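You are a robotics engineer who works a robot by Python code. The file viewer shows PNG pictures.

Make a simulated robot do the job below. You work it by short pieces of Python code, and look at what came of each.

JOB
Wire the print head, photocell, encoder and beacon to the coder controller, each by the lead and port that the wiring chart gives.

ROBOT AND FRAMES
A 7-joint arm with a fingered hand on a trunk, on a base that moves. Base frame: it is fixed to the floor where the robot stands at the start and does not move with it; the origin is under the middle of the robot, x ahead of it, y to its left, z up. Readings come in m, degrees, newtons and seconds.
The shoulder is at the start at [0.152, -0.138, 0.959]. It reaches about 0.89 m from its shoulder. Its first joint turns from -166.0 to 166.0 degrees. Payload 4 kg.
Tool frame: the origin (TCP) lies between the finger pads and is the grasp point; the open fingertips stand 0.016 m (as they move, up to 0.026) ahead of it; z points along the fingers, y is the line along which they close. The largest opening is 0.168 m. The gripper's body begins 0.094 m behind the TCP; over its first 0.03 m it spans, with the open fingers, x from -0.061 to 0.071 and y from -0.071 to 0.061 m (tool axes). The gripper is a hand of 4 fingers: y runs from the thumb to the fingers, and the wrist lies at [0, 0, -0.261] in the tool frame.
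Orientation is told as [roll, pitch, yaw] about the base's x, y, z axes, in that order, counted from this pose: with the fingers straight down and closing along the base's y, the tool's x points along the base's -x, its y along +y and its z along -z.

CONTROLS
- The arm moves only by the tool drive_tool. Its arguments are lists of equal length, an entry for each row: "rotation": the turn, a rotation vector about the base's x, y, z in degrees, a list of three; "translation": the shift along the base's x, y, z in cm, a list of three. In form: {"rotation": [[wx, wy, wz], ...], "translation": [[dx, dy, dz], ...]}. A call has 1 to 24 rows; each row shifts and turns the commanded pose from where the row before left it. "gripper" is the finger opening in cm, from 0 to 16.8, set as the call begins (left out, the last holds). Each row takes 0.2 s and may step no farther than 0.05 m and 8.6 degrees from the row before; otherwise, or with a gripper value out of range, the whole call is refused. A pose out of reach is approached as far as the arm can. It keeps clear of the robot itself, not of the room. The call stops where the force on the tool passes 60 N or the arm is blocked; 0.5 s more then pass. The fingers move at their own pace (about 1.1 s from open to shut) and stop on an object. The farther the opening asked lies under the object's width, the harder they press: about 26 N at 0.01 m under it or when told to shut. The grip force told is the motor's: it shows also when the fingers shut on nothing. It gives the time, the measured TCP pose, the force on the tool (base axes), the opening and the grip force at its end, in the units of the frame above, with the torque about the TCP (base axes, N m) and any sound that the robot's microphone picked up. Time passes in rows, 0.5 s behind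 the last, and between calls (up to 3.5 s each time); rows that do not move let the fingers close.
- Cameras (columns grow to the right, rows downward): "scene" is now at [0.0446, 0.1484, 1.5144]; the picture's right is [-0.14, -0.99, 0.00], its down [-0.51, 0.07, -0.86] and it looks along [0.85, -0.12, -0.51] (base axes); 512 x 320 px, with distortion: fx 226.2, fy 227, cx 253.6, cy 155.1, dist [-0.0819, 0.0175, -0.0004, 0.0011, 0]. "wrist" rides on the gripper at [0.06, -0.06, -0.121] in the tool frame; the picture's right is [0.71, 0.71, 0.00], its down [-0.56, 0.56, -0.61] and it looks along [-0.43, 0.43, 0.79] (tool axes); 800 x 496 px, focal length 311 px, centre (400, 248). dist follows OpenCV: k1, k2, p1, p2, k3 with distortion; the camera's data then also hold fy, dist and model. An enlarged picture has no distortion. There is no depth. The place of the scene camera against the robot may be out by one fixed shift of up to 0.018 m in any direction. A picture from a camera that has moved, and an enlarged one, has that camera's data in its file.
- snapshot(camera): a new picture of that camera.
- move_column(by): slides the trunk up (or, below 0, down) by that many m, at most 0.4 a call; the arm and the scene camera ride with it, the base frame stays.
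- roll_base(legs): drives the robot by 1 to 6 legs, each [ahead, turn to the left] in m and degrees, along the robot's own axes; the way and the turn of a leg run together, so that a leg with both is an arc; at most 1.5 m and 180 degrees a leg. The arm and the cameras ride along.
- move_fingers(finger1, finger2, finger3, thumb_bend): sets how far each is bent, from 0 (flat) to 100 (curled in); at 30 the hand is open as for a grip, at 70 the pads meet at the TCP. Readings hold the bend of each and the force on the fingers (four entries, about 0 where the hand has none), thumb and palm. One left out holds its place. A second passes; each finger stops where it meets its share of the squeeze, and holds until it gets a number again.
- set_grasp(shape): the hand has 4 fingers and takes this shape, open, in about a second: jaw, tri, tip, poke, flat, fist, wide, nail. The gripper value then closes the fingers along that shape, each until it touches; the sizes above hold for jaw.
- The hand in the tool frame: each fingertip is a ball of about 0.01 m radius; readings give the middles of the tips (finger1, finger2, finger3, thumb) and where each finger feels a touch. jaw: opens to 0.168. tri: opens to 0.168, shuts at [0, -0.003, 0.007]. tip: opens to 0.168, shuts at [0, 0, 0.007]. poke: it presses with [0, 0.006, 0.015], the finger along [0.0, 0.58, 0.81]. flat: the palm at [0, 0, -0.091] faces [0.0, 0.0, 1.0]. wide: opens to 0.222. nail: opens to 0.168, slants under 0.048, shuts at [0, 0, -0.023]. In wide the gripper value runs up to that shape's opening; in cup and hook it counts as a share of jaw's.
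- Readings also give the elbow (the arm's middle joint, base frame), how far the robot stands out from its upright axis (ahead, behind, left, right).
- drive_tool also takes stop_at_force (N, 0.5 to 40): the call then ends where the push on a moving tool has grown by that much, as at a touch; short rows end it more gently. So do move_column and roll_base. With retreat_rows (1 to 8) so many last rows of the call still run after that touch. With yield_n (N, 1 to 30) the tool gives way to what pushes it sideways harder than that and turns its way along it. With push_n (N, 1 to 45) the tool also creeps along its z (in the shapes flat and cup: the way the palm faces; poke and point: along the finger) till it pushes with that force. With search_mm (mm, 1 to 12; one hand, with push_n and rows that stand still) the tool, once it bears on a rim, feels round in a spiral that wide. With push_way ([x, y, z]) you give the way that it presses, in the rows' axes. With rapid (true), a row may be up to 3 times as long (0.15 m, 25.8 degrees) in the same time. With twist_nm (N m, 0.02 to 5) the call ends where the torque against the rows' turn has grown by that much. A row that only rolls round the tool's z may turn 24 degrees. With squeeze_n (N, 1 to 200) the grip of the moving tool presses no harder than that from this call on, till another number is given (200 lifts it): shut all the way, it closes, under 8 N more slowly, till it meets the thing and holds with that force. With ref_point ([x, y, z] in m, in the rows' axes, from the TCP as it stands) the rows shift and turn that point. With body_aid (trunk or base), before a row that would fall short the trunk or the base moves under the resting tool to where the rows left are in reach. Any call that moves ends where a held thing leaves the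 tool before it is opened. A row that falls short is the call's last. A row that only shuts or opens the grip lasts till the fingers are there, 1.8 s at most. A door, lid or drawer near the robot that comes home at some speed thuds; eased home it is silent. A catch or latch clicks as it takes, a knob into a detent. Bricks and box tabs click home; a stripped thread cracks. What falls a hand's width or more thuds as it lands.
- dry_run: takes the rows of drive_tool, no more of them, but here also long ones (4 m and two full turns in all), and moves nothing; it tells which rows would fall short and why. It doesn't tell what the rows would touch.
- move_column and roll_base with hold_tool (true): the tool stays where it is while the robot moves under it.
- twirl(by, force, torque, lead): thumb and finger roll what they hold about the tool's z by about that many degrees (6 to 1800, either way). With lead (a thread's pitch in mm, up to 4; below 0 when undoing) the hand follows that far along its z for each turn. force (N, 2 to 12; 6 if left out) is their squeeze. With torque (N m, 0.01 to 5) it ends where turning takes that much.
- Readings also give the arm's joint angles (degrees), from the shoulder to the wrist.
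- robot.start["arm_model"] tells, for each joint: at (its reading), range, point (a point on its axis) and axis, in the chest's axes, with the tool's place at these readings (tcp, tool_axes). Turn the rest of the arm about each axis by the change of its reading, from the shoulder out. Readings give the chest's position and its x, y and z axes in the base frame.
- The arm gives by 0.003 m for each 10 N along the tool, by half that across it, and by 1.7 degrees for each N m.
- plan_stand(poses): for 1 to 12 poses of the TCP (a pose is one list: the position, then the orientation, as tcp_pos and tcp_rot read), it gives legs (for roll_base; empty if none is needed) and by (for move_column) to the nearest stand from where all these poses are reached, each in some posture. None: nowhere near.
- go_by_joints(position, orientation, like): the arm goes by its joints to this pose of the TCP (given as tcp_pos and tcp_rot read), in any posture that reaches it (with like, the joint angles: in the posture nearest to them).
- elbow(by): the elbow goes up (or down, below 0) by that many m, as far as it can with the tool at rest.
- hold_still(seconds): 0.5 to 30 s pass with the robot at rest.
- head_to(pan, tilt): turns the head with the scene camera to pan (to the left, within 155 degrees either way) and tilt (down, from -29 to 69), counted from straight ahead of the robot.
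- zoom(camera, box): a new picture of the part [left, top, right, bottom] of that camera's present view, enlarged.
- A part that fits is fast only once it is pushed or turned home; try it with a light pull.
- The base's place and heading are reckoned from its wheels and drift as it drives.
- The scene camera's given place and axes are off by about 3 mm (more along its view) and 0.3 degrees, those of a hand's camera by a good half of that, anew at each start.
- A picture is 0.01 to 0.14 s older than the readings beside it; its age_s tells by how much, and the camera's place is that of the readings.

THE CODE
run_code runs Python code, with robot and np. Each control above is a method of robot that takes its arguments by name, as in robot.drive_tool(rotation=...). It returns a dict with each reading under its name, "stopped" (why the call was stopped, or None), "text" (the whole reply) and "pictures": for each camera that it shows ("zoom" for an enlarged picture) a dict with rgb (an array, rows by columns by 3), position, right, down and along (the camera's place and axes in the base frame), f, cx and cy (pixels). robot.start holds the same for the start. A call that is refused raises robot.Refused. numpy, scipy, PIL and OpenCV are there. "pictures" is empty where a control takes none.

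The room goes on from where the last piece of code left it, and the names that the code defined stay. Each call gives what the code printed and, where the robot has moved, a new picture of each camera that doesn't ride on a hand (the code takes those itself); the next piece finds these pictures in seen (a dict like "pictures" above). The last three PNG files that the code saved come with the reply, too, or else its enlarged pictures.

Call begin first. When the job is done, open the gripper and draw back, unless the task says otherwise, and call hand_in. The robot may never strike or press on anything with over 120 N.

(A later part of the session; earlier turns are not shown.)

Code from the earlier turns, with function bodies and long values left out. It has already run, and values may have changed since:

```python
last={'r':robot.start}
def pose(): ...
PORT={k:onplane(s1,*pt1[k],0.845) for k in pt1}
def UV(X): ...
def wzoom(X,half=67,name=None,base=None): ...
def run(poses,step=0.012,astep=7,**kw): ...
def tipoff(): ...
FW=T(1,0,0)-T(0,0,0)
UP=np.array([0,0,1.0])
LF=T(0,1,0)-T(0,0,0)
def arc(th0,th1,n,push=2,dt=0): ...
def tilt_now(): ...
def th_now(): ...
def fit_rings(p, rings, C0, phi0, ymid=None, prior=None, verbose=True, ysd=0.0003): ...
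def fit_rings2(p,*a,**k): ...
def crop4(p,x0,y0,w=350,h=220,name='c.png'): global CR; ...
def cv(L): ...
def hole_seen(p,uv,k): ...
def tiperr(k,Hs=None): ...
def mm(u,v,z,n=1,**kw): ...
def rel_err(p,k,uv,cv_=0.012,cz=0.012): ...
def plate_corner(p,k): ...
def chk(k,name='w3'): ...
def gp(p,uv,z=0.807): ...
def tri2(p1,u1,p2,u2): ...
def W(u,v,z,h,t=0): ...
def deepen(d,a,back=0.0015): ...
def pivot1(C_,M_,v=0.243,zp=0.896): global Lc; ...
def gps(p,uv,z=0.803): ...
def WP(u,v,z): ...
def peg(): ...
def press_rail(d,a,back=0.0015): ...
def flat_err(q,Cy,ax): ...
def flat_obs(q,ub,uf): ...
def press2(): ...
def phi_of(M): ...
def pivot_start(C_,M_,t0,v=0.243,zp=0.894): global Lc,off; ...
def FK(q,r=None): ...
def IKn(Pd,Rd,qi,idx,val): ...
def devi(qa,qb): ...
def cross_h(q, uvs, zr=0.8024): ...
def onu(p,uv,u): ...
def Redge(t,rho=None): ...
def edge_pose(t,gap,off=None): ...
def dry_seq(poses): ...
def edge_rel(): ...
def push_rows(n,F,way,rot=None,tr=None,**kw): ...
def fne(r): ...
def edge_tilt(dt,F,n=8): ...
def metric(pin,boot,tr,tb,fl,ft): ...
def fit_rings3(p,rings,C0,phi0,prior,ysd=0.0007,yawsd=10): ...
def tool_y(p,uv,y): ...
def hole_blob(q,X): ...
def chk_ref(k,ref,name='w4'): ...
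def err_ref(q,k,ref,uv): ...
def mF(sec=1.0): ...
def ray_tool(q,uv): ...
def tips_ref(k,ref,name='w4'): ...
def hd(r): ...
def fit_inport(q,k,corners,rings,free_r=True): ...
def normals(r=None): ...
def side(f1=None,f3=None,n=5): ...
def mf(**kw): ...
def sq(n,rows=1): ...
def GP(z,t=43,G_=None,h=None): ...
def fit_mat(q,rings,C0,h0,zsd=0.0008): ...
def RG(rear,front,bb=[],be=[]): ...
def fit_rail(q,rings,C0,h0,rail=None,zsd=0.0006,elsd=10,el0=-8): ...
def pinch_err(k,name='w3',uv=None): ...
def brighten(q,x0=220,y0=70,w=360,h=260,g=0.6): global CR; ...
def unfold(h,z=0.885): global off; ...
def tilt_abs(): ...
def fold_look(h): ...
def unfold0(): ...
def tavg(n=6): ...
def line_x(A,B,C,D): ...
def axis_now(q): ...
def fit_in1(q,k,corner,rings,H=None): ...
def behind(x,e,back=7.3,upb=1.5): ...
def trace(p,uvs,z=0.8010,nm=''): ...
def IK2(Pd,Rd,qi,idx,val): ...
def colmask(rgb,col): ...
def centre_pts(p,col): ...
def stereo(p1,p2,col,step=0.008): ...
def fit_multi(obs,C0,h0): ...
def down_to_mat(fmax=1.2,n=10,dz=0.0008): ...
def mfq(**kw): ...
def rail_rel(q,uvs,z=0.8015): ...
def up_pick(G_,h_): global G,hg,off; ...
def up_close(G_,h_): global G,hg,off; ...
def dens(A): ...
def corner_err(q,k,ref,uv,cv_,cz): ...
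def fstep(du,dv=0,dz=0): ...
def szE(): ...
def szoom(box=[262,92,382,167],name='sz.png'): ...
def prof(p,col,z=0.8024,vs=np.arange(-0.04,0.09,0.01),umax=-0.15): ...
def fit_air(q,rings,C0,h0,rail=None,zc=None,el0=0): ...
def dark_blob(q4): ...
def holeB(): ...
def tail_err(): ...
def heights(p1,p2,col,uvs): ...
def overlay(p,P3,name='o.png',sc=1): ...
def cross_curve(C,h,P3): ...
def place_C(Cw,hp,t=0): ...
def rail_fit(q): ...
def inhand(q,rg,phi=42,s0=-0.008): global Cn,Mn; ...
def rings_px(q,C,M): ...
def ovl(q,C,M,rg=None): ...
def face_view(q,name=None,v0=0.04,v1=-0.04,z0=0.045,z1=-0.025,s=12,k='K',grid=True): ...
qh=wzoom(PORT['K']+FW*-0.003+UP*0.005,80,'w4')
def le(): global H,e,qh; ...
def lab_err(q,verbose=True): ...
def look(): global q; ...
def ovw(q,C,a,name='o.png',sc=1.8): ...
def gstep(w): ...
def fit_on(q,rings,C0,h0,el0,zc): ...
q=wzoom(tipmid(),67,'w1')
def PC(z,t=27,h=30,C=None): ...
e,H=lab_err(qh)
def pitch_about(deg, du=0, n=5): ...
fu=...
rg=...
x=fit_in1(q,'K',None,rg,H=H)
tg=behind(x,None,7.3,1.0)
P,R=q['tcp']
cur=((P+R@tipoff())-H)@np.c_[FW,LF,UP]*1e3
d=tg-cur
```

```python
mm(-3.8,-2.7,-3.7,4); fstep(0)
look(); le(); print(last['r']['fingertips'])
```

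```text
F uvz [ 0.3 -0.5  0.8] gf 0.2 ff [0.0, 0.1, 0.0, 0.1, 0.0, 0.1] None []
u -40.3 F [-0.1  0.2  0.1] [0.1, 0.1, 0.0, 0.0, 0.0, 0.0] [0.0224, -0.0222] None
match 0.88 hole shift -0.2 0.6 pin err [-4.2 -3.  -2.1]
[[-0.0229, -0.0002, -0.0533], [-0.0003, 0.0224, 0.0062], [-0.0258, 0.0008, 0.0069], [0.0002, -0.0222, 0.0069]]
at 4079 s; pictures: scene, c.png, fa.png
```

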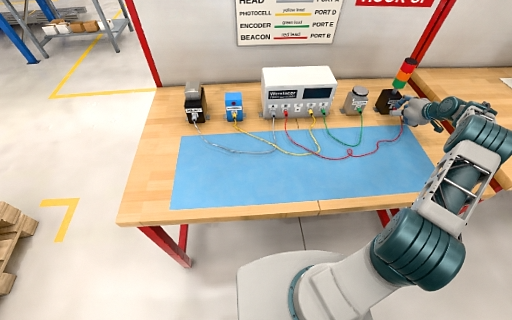

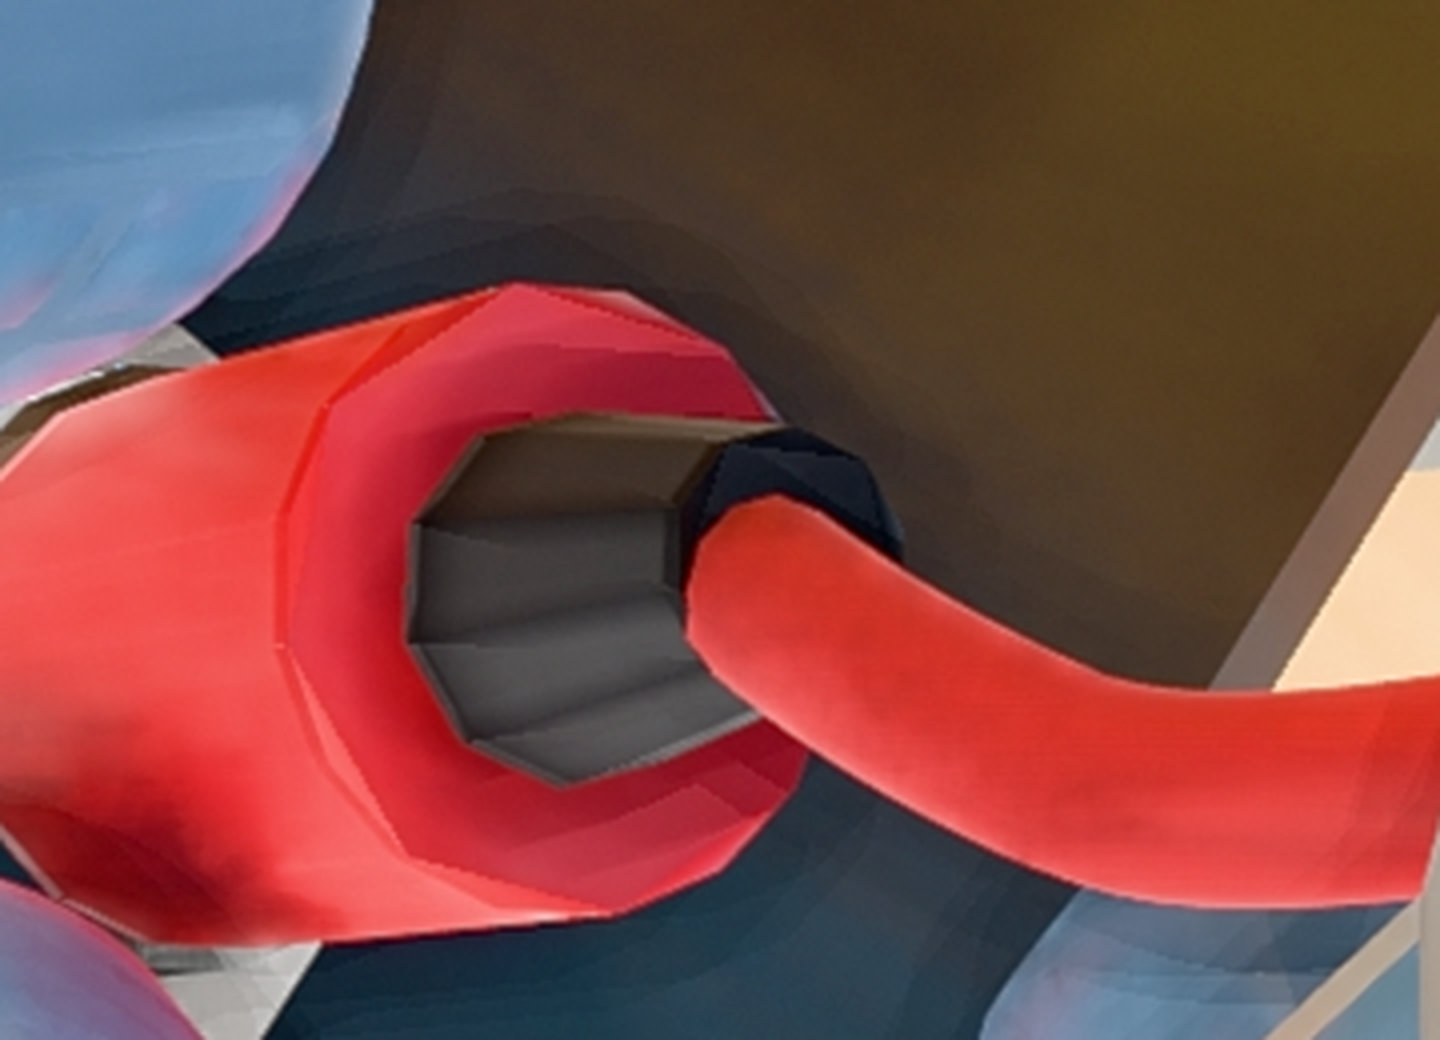

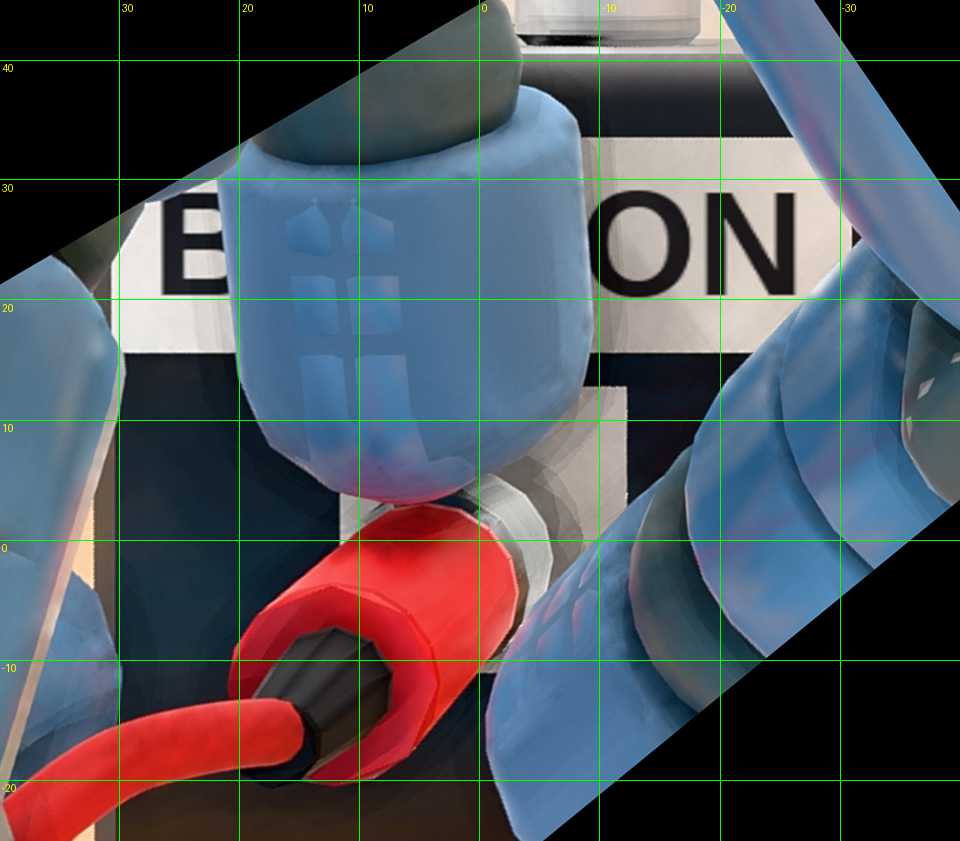

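```python
rg=RG(cv([(515,284),(625,292),(722,350),(775,415),(805,755),(797,792),(722,873),(615,914),(500,905),(398,850),(322,755),(278,645),(278,518),(323,403),(398,325)]),cv([(55,412),(5,470),(5,835),(58,898),(150,945)]),cv([(580,411),(482,433),(413,522),(405,640),(468,742),(565,788)]),cv([(798,426),(720,443),(668,505),(665,585),(865,460),(903,540)]))
x=fit_in1(q,'K',None,rg,H=H)
P,R=q['tcp']; Cn=R.T@(H-FW*0.024-P); inhand(q,rg,44,-0.017)
```

```text
depth 2.9 yaw 3.8 pitch 3.0 rms 1.3 tips s -15.7 lat 0.1 up 0.7
rms 0.7 [0.1 0.3 0.3 0.1] C [-0.0114  0.0015  0.019 ] pitch 43.7 yaw 3.4 pinch s -16.9 off 1.1 pin [-0.0309  0.0031  0.0377]
pinch centre rel plug s,lat,up [-16.6  -0.5   0.8]
at 4079 s; pictures: none, as the robot has not moved
```

```python
fstep(-0.8)
sq(12); mfq(finger2=68,thumb_bend=68); mfq(finger2=72,thumb_bend=69.3)
r=last['r']
if min(r['finger forces'][1],r['finger forces'][4])<1.5: mfq(finger2=72)
normals(); r=last['r']; print(r['finger forces'],r['fingertips'])
def tail_now():
    le(); P,R=qh['tcp']; c=((P+R@tipoff())-H)@np.c_[FW,LF,UP]*1e3; print('tips rel hole',c.round(1)); return c
c=tail_now()
if min(r['finger forces'][1],r['finger forces'][4])>1.5:
    for i in range(3):
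        f=fstep(0.7,np.clip(-c[1],-1.0,1.0),np.clip(0.8-c[2],-0.7,0.7)); c=tail_now()
        if f<-6: break
    normals()
look(); szoom([380,95,410,114]);
```

```text
u -40.4 F [-0.2  0.2 -0.2] [0.0, 0.1, 0.1, 0.0, 0.1, 0.1] [0.0224, -0.0222] None
 b 68.0 68.0 tips [0.0139, 0.0065] [-0.0142, 0.0074] ff 0.0 0.0 touch [] F [0.2, -0.2, 1.4] z 0.8528
 b 70.0 69.0 tips [0.0084, 0.0067] [-0.0116, 0.0069] ff 3.2 2.9 touch [[-0.0006, 0.0017, 0.007], [-0.0003, -0.0043, 0.0071]] F [0.0, 1.0, -0.4] z 0.8527
 f 1 contact from tip centre uvz [ 0.6 -6.7  0.2]
 f 3 contact from tip centre uvz [ 0.1  7.3 -0.1]
[0.0, 3.2, 0.0, 0.0, 2.9, 0.1] [[-0.0229, -0.0002, -0.0533], [-0.0001, 0.0084, 0.0067], [-0.0258, 0.0008, 0.0069], [-0.0003, -0.0116, 0.0069]]
match 0.93 hole shift -0.4 0.1 pin err [-6.2 -3.3 -2.3]
tips rel hole [-41.5  -4.5  -1.6]
u -40.5 F [ 0.1 -0.  -0.2] [0.1, 3.2, 0.0, 0.1, 3.2, 0.1] [0.0084, -0.0116] None
match 0.96 hole shift -0.8 -0.4 pin err [-5.9 -2.6 -2.4]
tips rel hole [-41.2  -3.8  -1.7]
u -40.5 F [-1.7 -0.3 -0.6] [0.0, 3.3, 0.1, 0.1, 3.5, 0.0] [0.0095, -0.0116] None
match 0.96 hole shift 0.0 1.7 pin err [-5.8 -2.1 -1.5]
tips rel hole [-41.9  -2.8  -0.3]
u -41.0 F [-2.7 -0.6 -0. ] [0.0, 3.4, 0.0, 0.0, 4.0, 0.0] [0.0095, -0.0116] None
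match 0.98 hole shift -1.2 0.0 pin err [-6.6 -0.8 -0.5]
tips rel hole [-42.7  -1.5   0.7]
 f 1 contact from tip centre uvz [ 1.9 -7.6 -1.4]
 f 3 contact from tip centre uvz [ 0.3  6.5 -1. ]
at 4085 s; pictures: scene, fa.png, c.png, sz.png
```

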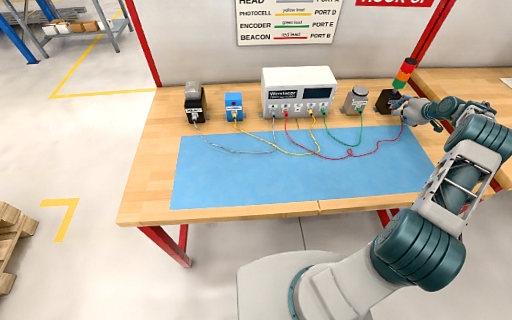

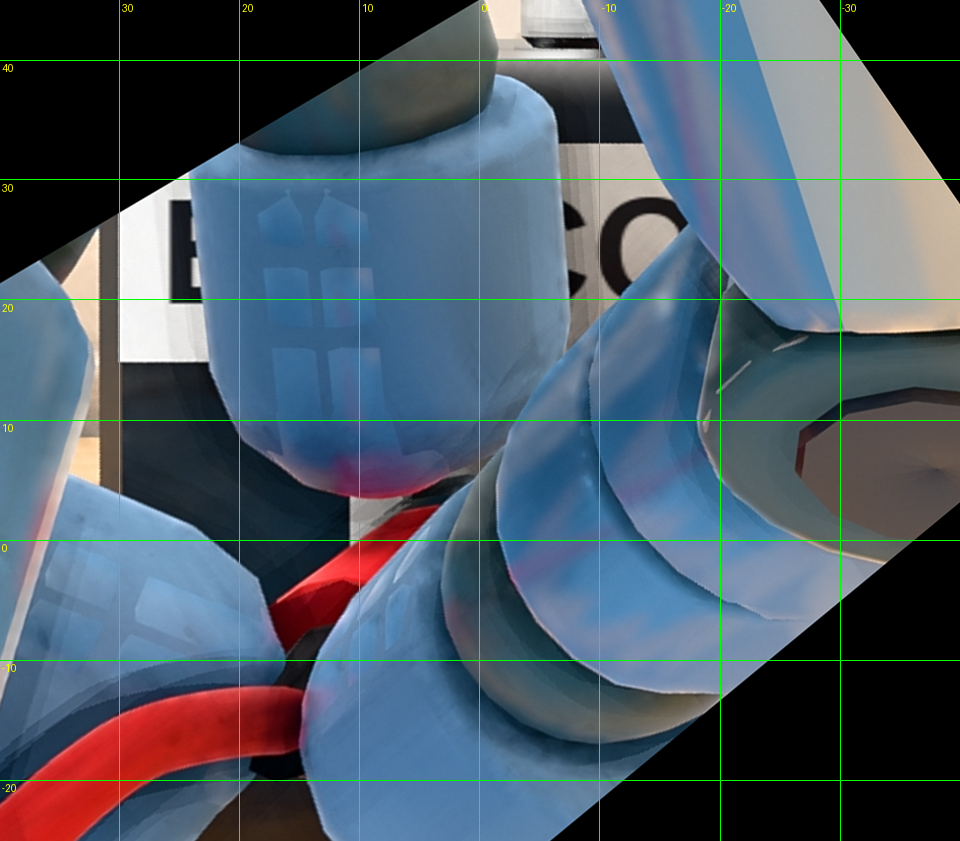

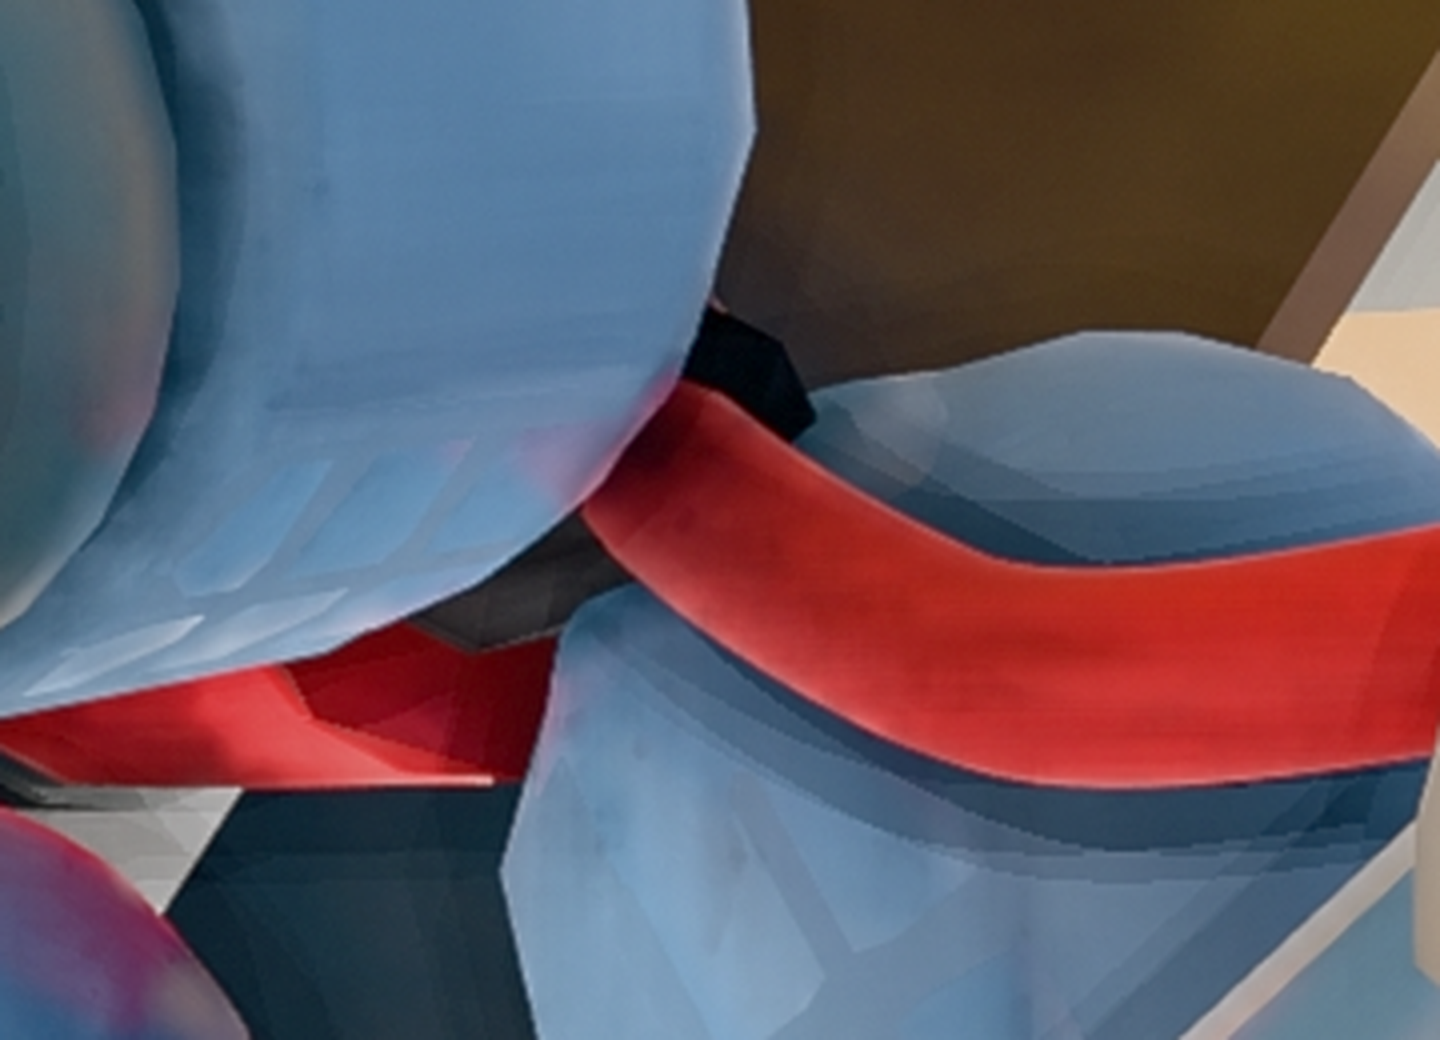

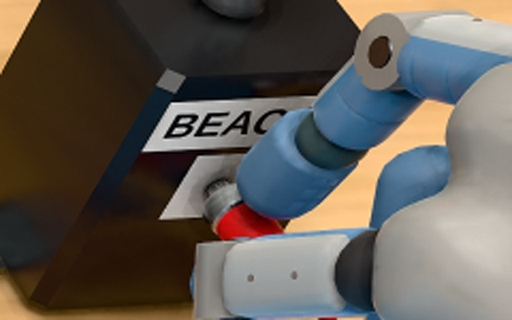

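```python
snapped=False
f=fstep(0.6,0.8,0)
for i in range(16):
    r=last['r']; Fm=np.array(r.get('mean force') or r['force'])
    dv=float(np.clip(Fm@LF*0.15,-0.3,0.3)); dz=float(np.clip(Fm[2]*0.1,-0.3,0.3))
    f=fstep(1.2,dv,dz); r=last['r']
    if 'snap' in r['text'] or 'click' in r['text']: snapped=True; print('SNAP')
    gap=r['fingertips'][1][1]-r['fingertips'][3][1]
    if gap>0.0275: print('tips spreading'); break
    if min(r['finger forces'][1],r['finger forces'][4])<0.5 and not snapped: print('grip lost'); break
    if snapped and f<-15.5: break
    if f<-20: print('force limit'); break
normals(); c=tail_now()
if snapped:
    fstep(-4); fstep(-3); sq(200); mfq(finger2=62,thumb_bend=62)
    le()
P,R=pose(); q=wzoom(PORT['K']-FW*0.024,67,None); brighten(q,220,110,360,260,g=0.8); szoom([380,95,410,114]);
```

```text
u -40.3 F [-3.9 -0.2 -0.5] [0.0, 4.0, 0.1, 0.0, 4.9, 0.0] [0.0081, -0.0133] None
u -39.8 F [-4.3 -0.4  0. ] [0.0, 5.0, 0.0, 0.1, 5.7, 0.0] [0.0081, -0.0114] None
u -39.4 F [-5.7 -0.1 -0.1] [0.0, 5.6, 0.1, 0.0, 6.0, 0.1] [0.0081, -0.0133] None
u -38.7 F [-6.1 -0.3  0. ] [0.1, 6.4, 0.0, 0.0, 6.4, 0.0] [0.0081, -0.0112] None
u -39.2 F [-7.8 -0.4  0.3] [0.1, 6.7, 0.0, 0.0, 6.5, 0.0] [0.0081, -0.0129] None
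u -37.3 F [-9.3 -0.   0.2] [0.0, 8.1, 0.0, 0.0, 7.6, 0.0] [0.0081, -0.012] None
u -37.1 F [-10.8   0.5  -0. ] [0.1, 9.7, 0.2, 0.1, 6.6, 0.0] [0.0067, -0.0139] None
u -36.1 F [-12.    1.2  -0.3] [0.0, 11.4, 0.1, 0.0, 6.8, 0.1] [0.0076, -0.0132] None
u -37.5 F [-13.6   0.9  -0.1] [0.0, 11.4, 0.0, 0.0, 7.2, 0.1] [0.0071, -0.0132] None
u -37.8 F [-14.7   0.7   0.4] [0.1, 11.5, 0.1, 0.0, 9.3, 0.1] [0.0082, -0.0118] None
u -36.2 F [-17.4   0.1  -0.2] [0.1, 12.6, 0.1, 0.0, 10.4, 0.1] [0.0095, -0.0116] None
HEARD ['heard: snap']
u -33.0 F [-14.4   1.2   0.3] [0.0, 9.2, 0.0, 0.0, 7.4, 0.0] [0.0081, -0.0142] None
SNAP
u -32.7 F [-15.5   1.8  -0.2] [0.1, 14.6, 0.1, 0.0, 6.8, 0.0] [0.0085, -0.0118] None
u -32.0 F [-16.7   0.9   0.6] [0.1, 14.2, 0.0, 0.0, 8.2, 0.0] [0.0085, -0.0118] None
 f 1 contact from tip centre uvz [ 5.  -3.6 -0.8]
 f 3 contact from tip centre uvz [ 4.5  4.7 -1.3]
match 0.69 hole shift -0.5 0.5 pin err [ 2.4 -1.  -0.3]
tips rel hole [-34.4  -2.1   1.3]
u -31.8 F [-10.2  -0.6   0.8] [0.1, 6.7, 0.1, 0.0, 7.9, 0.1] [0.0095, -0.0112] None
u -32.5 F [-4.8 -2.  -0.5] [0.0, 3.3, 0.0, 0.1, 3.7, 0.0] [0.0079, -0.0134] None
 b 62.0 62.0 tips [0.0261, 0.0063] [-0.0269, 0.0074] ff 0.0 0.1 touch [] F [0.7, 0.5, 0.1] z 0.8564
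match 0.93 hole shift 0.1 0.1 pin err [4.6 3.1 0.6]
at 4104 s; pictures: scene, fa.png, c.png, sz.png
```

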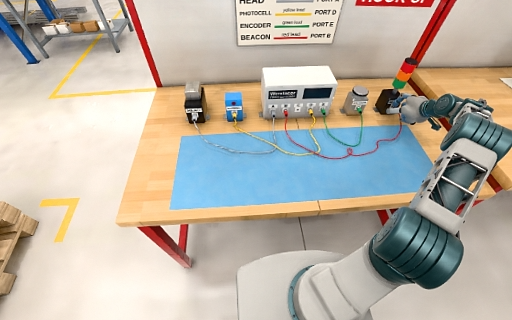

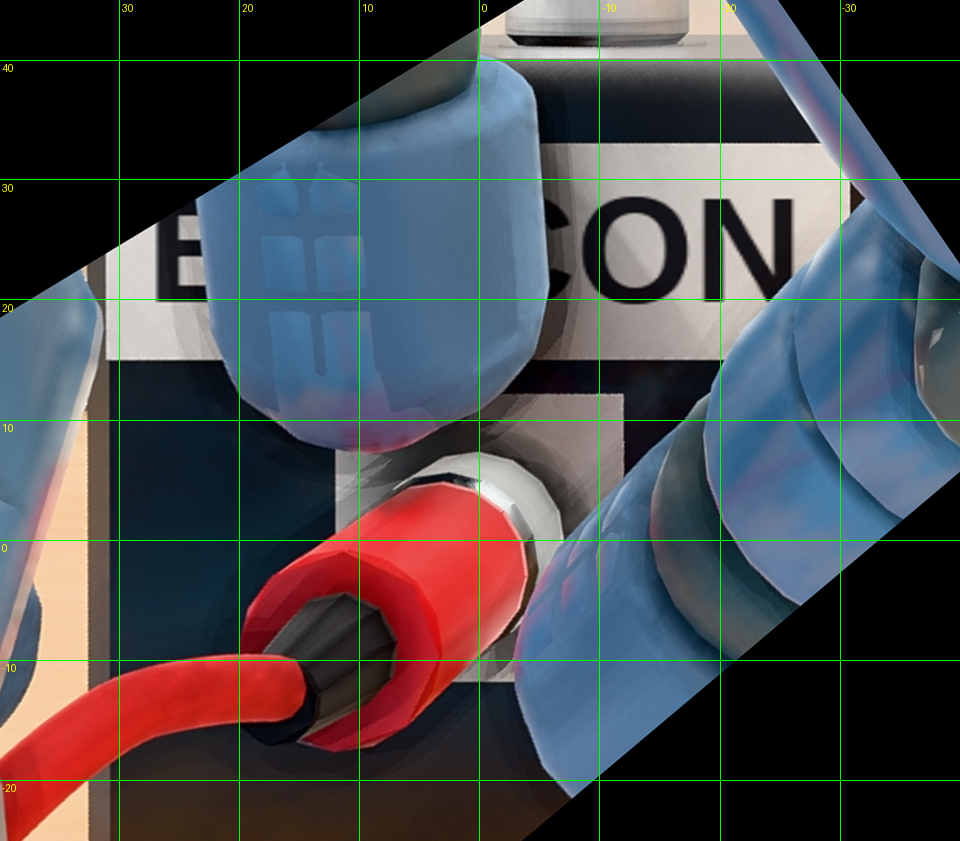

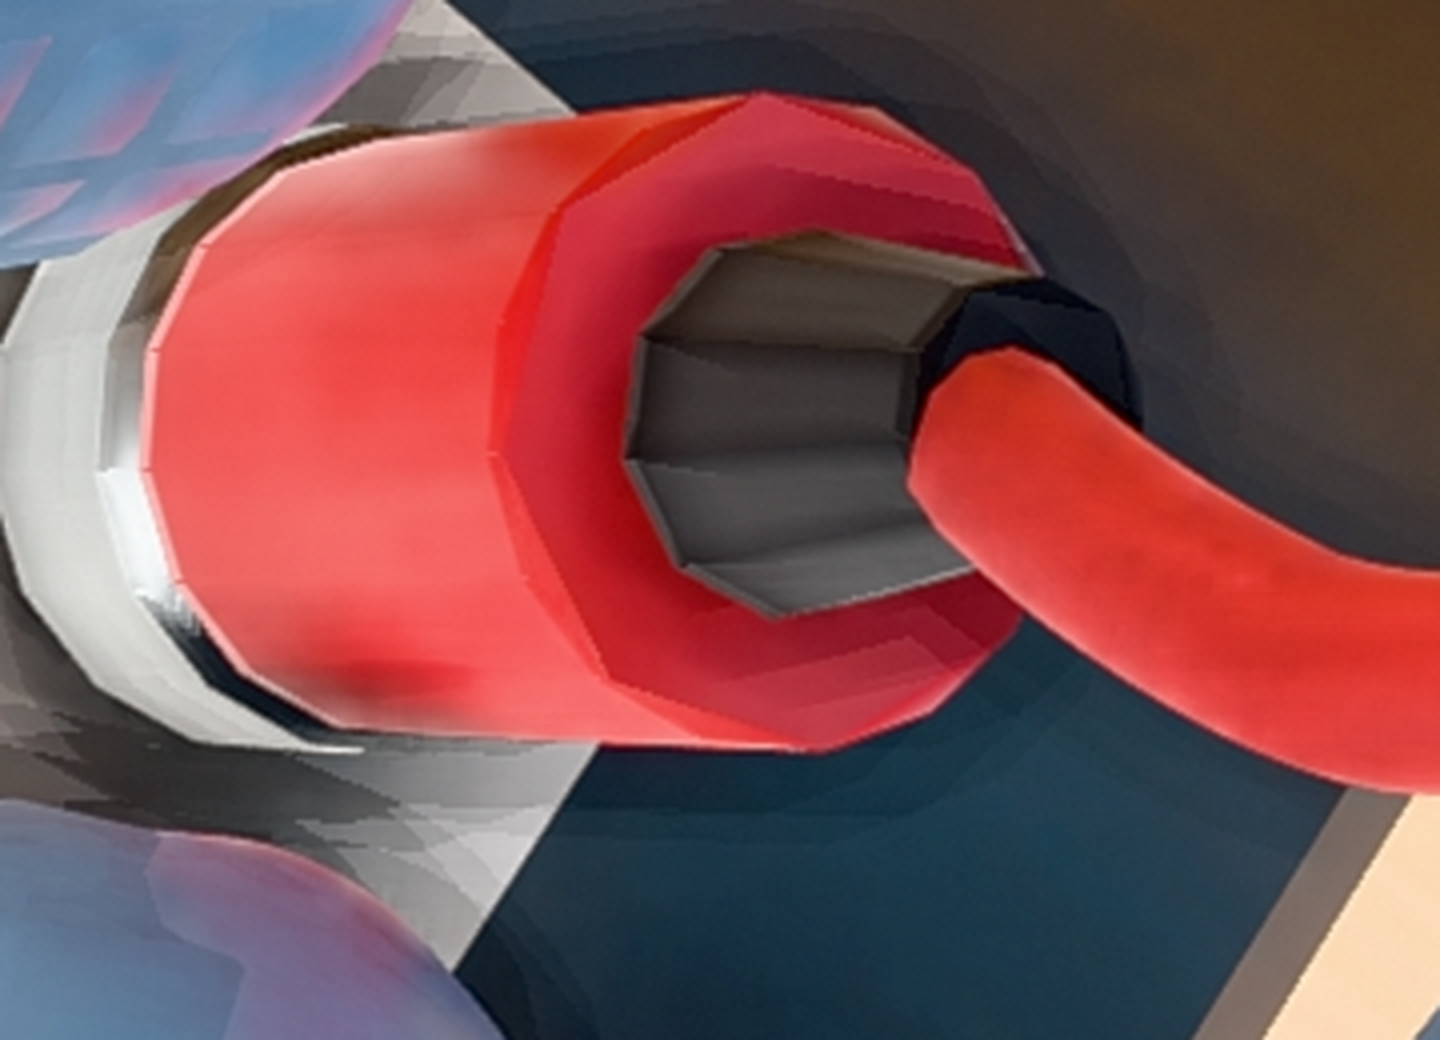

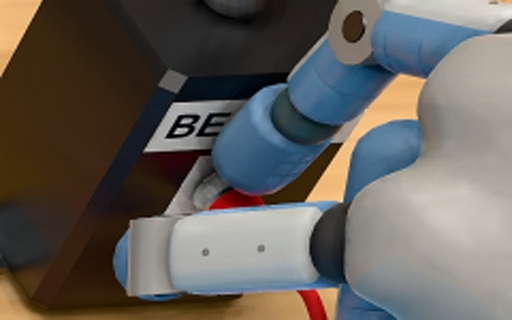

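```python
rg=RG(cv([(762,92),(872,106),(972,172),(1040,270),(1020,625),(932,712),(822,752),(705,738),(600,675),(525,578),(492,455),(500,322),(553,210),(640,130)]),cv([(275,173),(203,245),(150,350),(143,468),(178,585),(245,675),(335,727)]),cv([(815,230),(715,250),(637,335),(622,460),(680,568),(775,618)]),cv([(1047,276),(965,288),(905,350),(895,438),(1110,312),(1140,392)]))+[(0.017,0.0068,cv([(38,268),(3,345),(20,590),(95,685),(205,745)]))]
x=fit_in1(q,'K',None,rg,H=H)
mm(-25,0,12,4); mm(-50,0,50,5)
qk=wzoom(PORT['K']-FW*0.02,80,'w1')
off=tipoff()
ps=[W(-0.20,-0.40,0.99,-5,35)]
dry_seq(ps); run(ps,step=0.02,astep=5)
mf(finger2=50,thumb_bend=50); side(f3=30); side(f1=30); mf(finger2=30,thumb_bend=30)
print(UV(pose()[0]),last['r']['bend'])
szoom([255,88,345,144],'s1.png'); szoom([335,80,425,136],'s2.png');
```

```text
depth 9.6 yaw -0.5 pitch 0.2 rms 2.7 tips s -13.3 lat 2.9 up 1.3
F uvz [-0.1 -0.   0. ] gf 0.0 ff [0.1, 0.0, 0.0, 0.0, 0.1, 0.0] None []
F uvz [0.7 0.4 0.2] gf 0.1 ff [0.0, 0.0, 0.0, 0.0, 0.0, 0.0] None []
every row is in reach
fingertips at the last pose, as now bent (base frame): [[0.659, -0.538, 1.053], [0.676, -0.513, 0.992], [0.695, -0.541, 1.006], [0.672, -0.566, 0.991]]
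[100.0, 50.0, 62.0, 50.0] [0.0001, 0.0512, 0.0072] [0.0006, -0.0507, 0.0068] [0.1, 0.0, 0.0, 0.1, 0.0, 0.0] None F [-0.4, 0.0, 0.0]
[100.0, 50.0, 31.0, 50.0] [[-0.0229, -0.0002, -0.0533], [0.0001, 0.0512, 0.0072], [-0.0922, -0.0004, 0.007], [0.0006, -0.0507, 0.0068]] [0.1, 0.1, 0.0, 0.0, 0.1, 0.0] None
[31.0, 50.0, 30.0, 50.0] [[0.0928, 0.0001, 0.0077], [0.0001, 0.0512, 0.0072], [-0.0948, -0.0005, 0.0069], [0.0006, -0.0507, 0.0068]] [0.0, 0.1, 0.0, 0.0, 0.0, 0.0] None
[30.0, 39.0, 30.0, 30.0] [0.0002, 0.074, 0.0092] [-0.0008, -0.0924, 0.0067] [0.0, 0.1, 0.0, 0.0, 0.0, 0.1] None F [0.6, -0.4, 0.7]
[-0.206117   -0.40180078  0.9981    ] [30.0, 39.0, 30.0, 30.0]
at 4118 s; pictures: scene, w1.png, s1.png, s2.png
```

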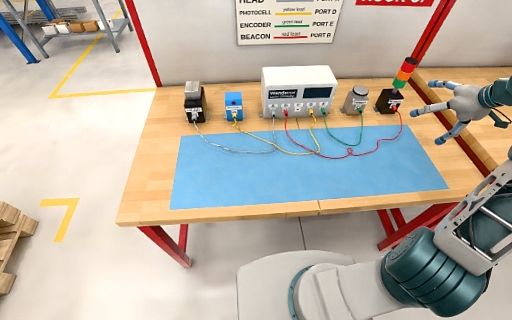

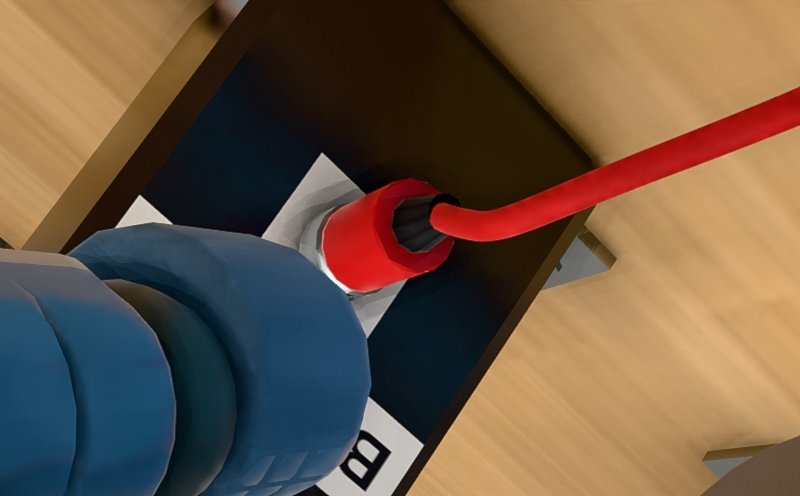

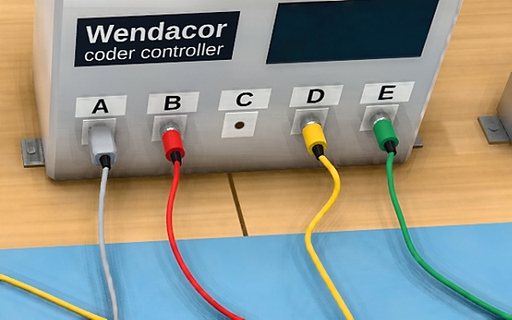

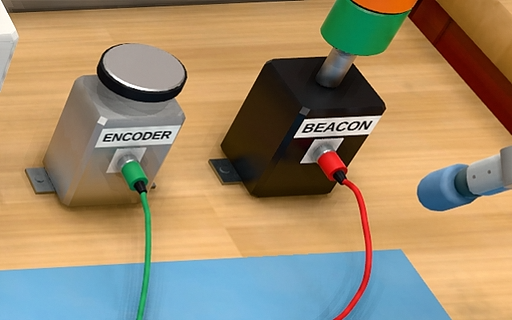

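```python
r=robot.set_grasp(shape='jaw'); last['r']=r
r=robot.drive_tool(rotation=[[0,0,0]]*4,translation=[(-FW*1.2+UP*1.2).tolist()]*4,gripper=12,squeeze_n=200); last['r']=r; print(r['stopped'],r['gripper_width'],UV(pose()[0]))
r=robot.hold_still(seconds=3); print([l for l in r['text'].split('\n') if 'heard' in l])
szoom([175,72,265,128],'s1.png'); szoom([228,0,348,52],'s2.png'); szoom([175,60,425,190],'s3.png');
```

```text
None 0.12 [-0.25440661 -0.4043093   1.0454    ]
[]
at 4123 s; pictures: scene, s1.png, s2.png, s3.png
```

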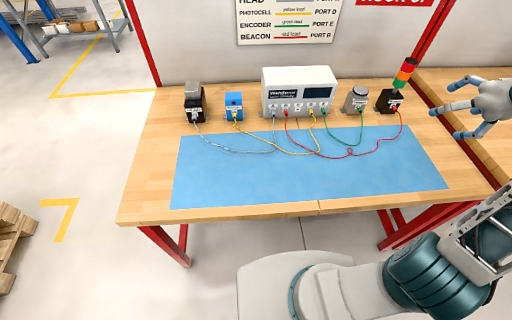

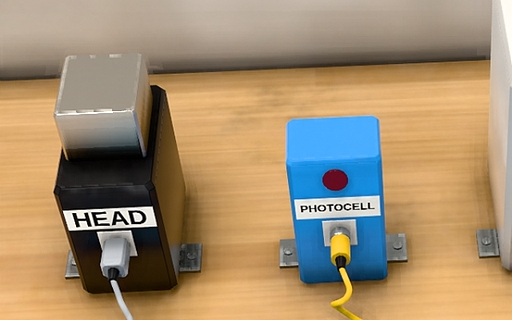

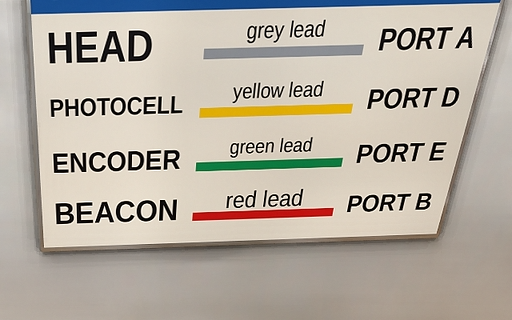

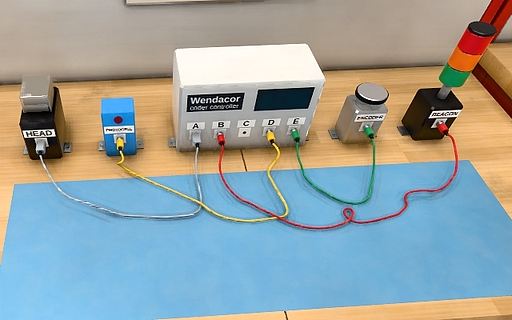

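Request:
hand_in()

```text
Handed in.
```

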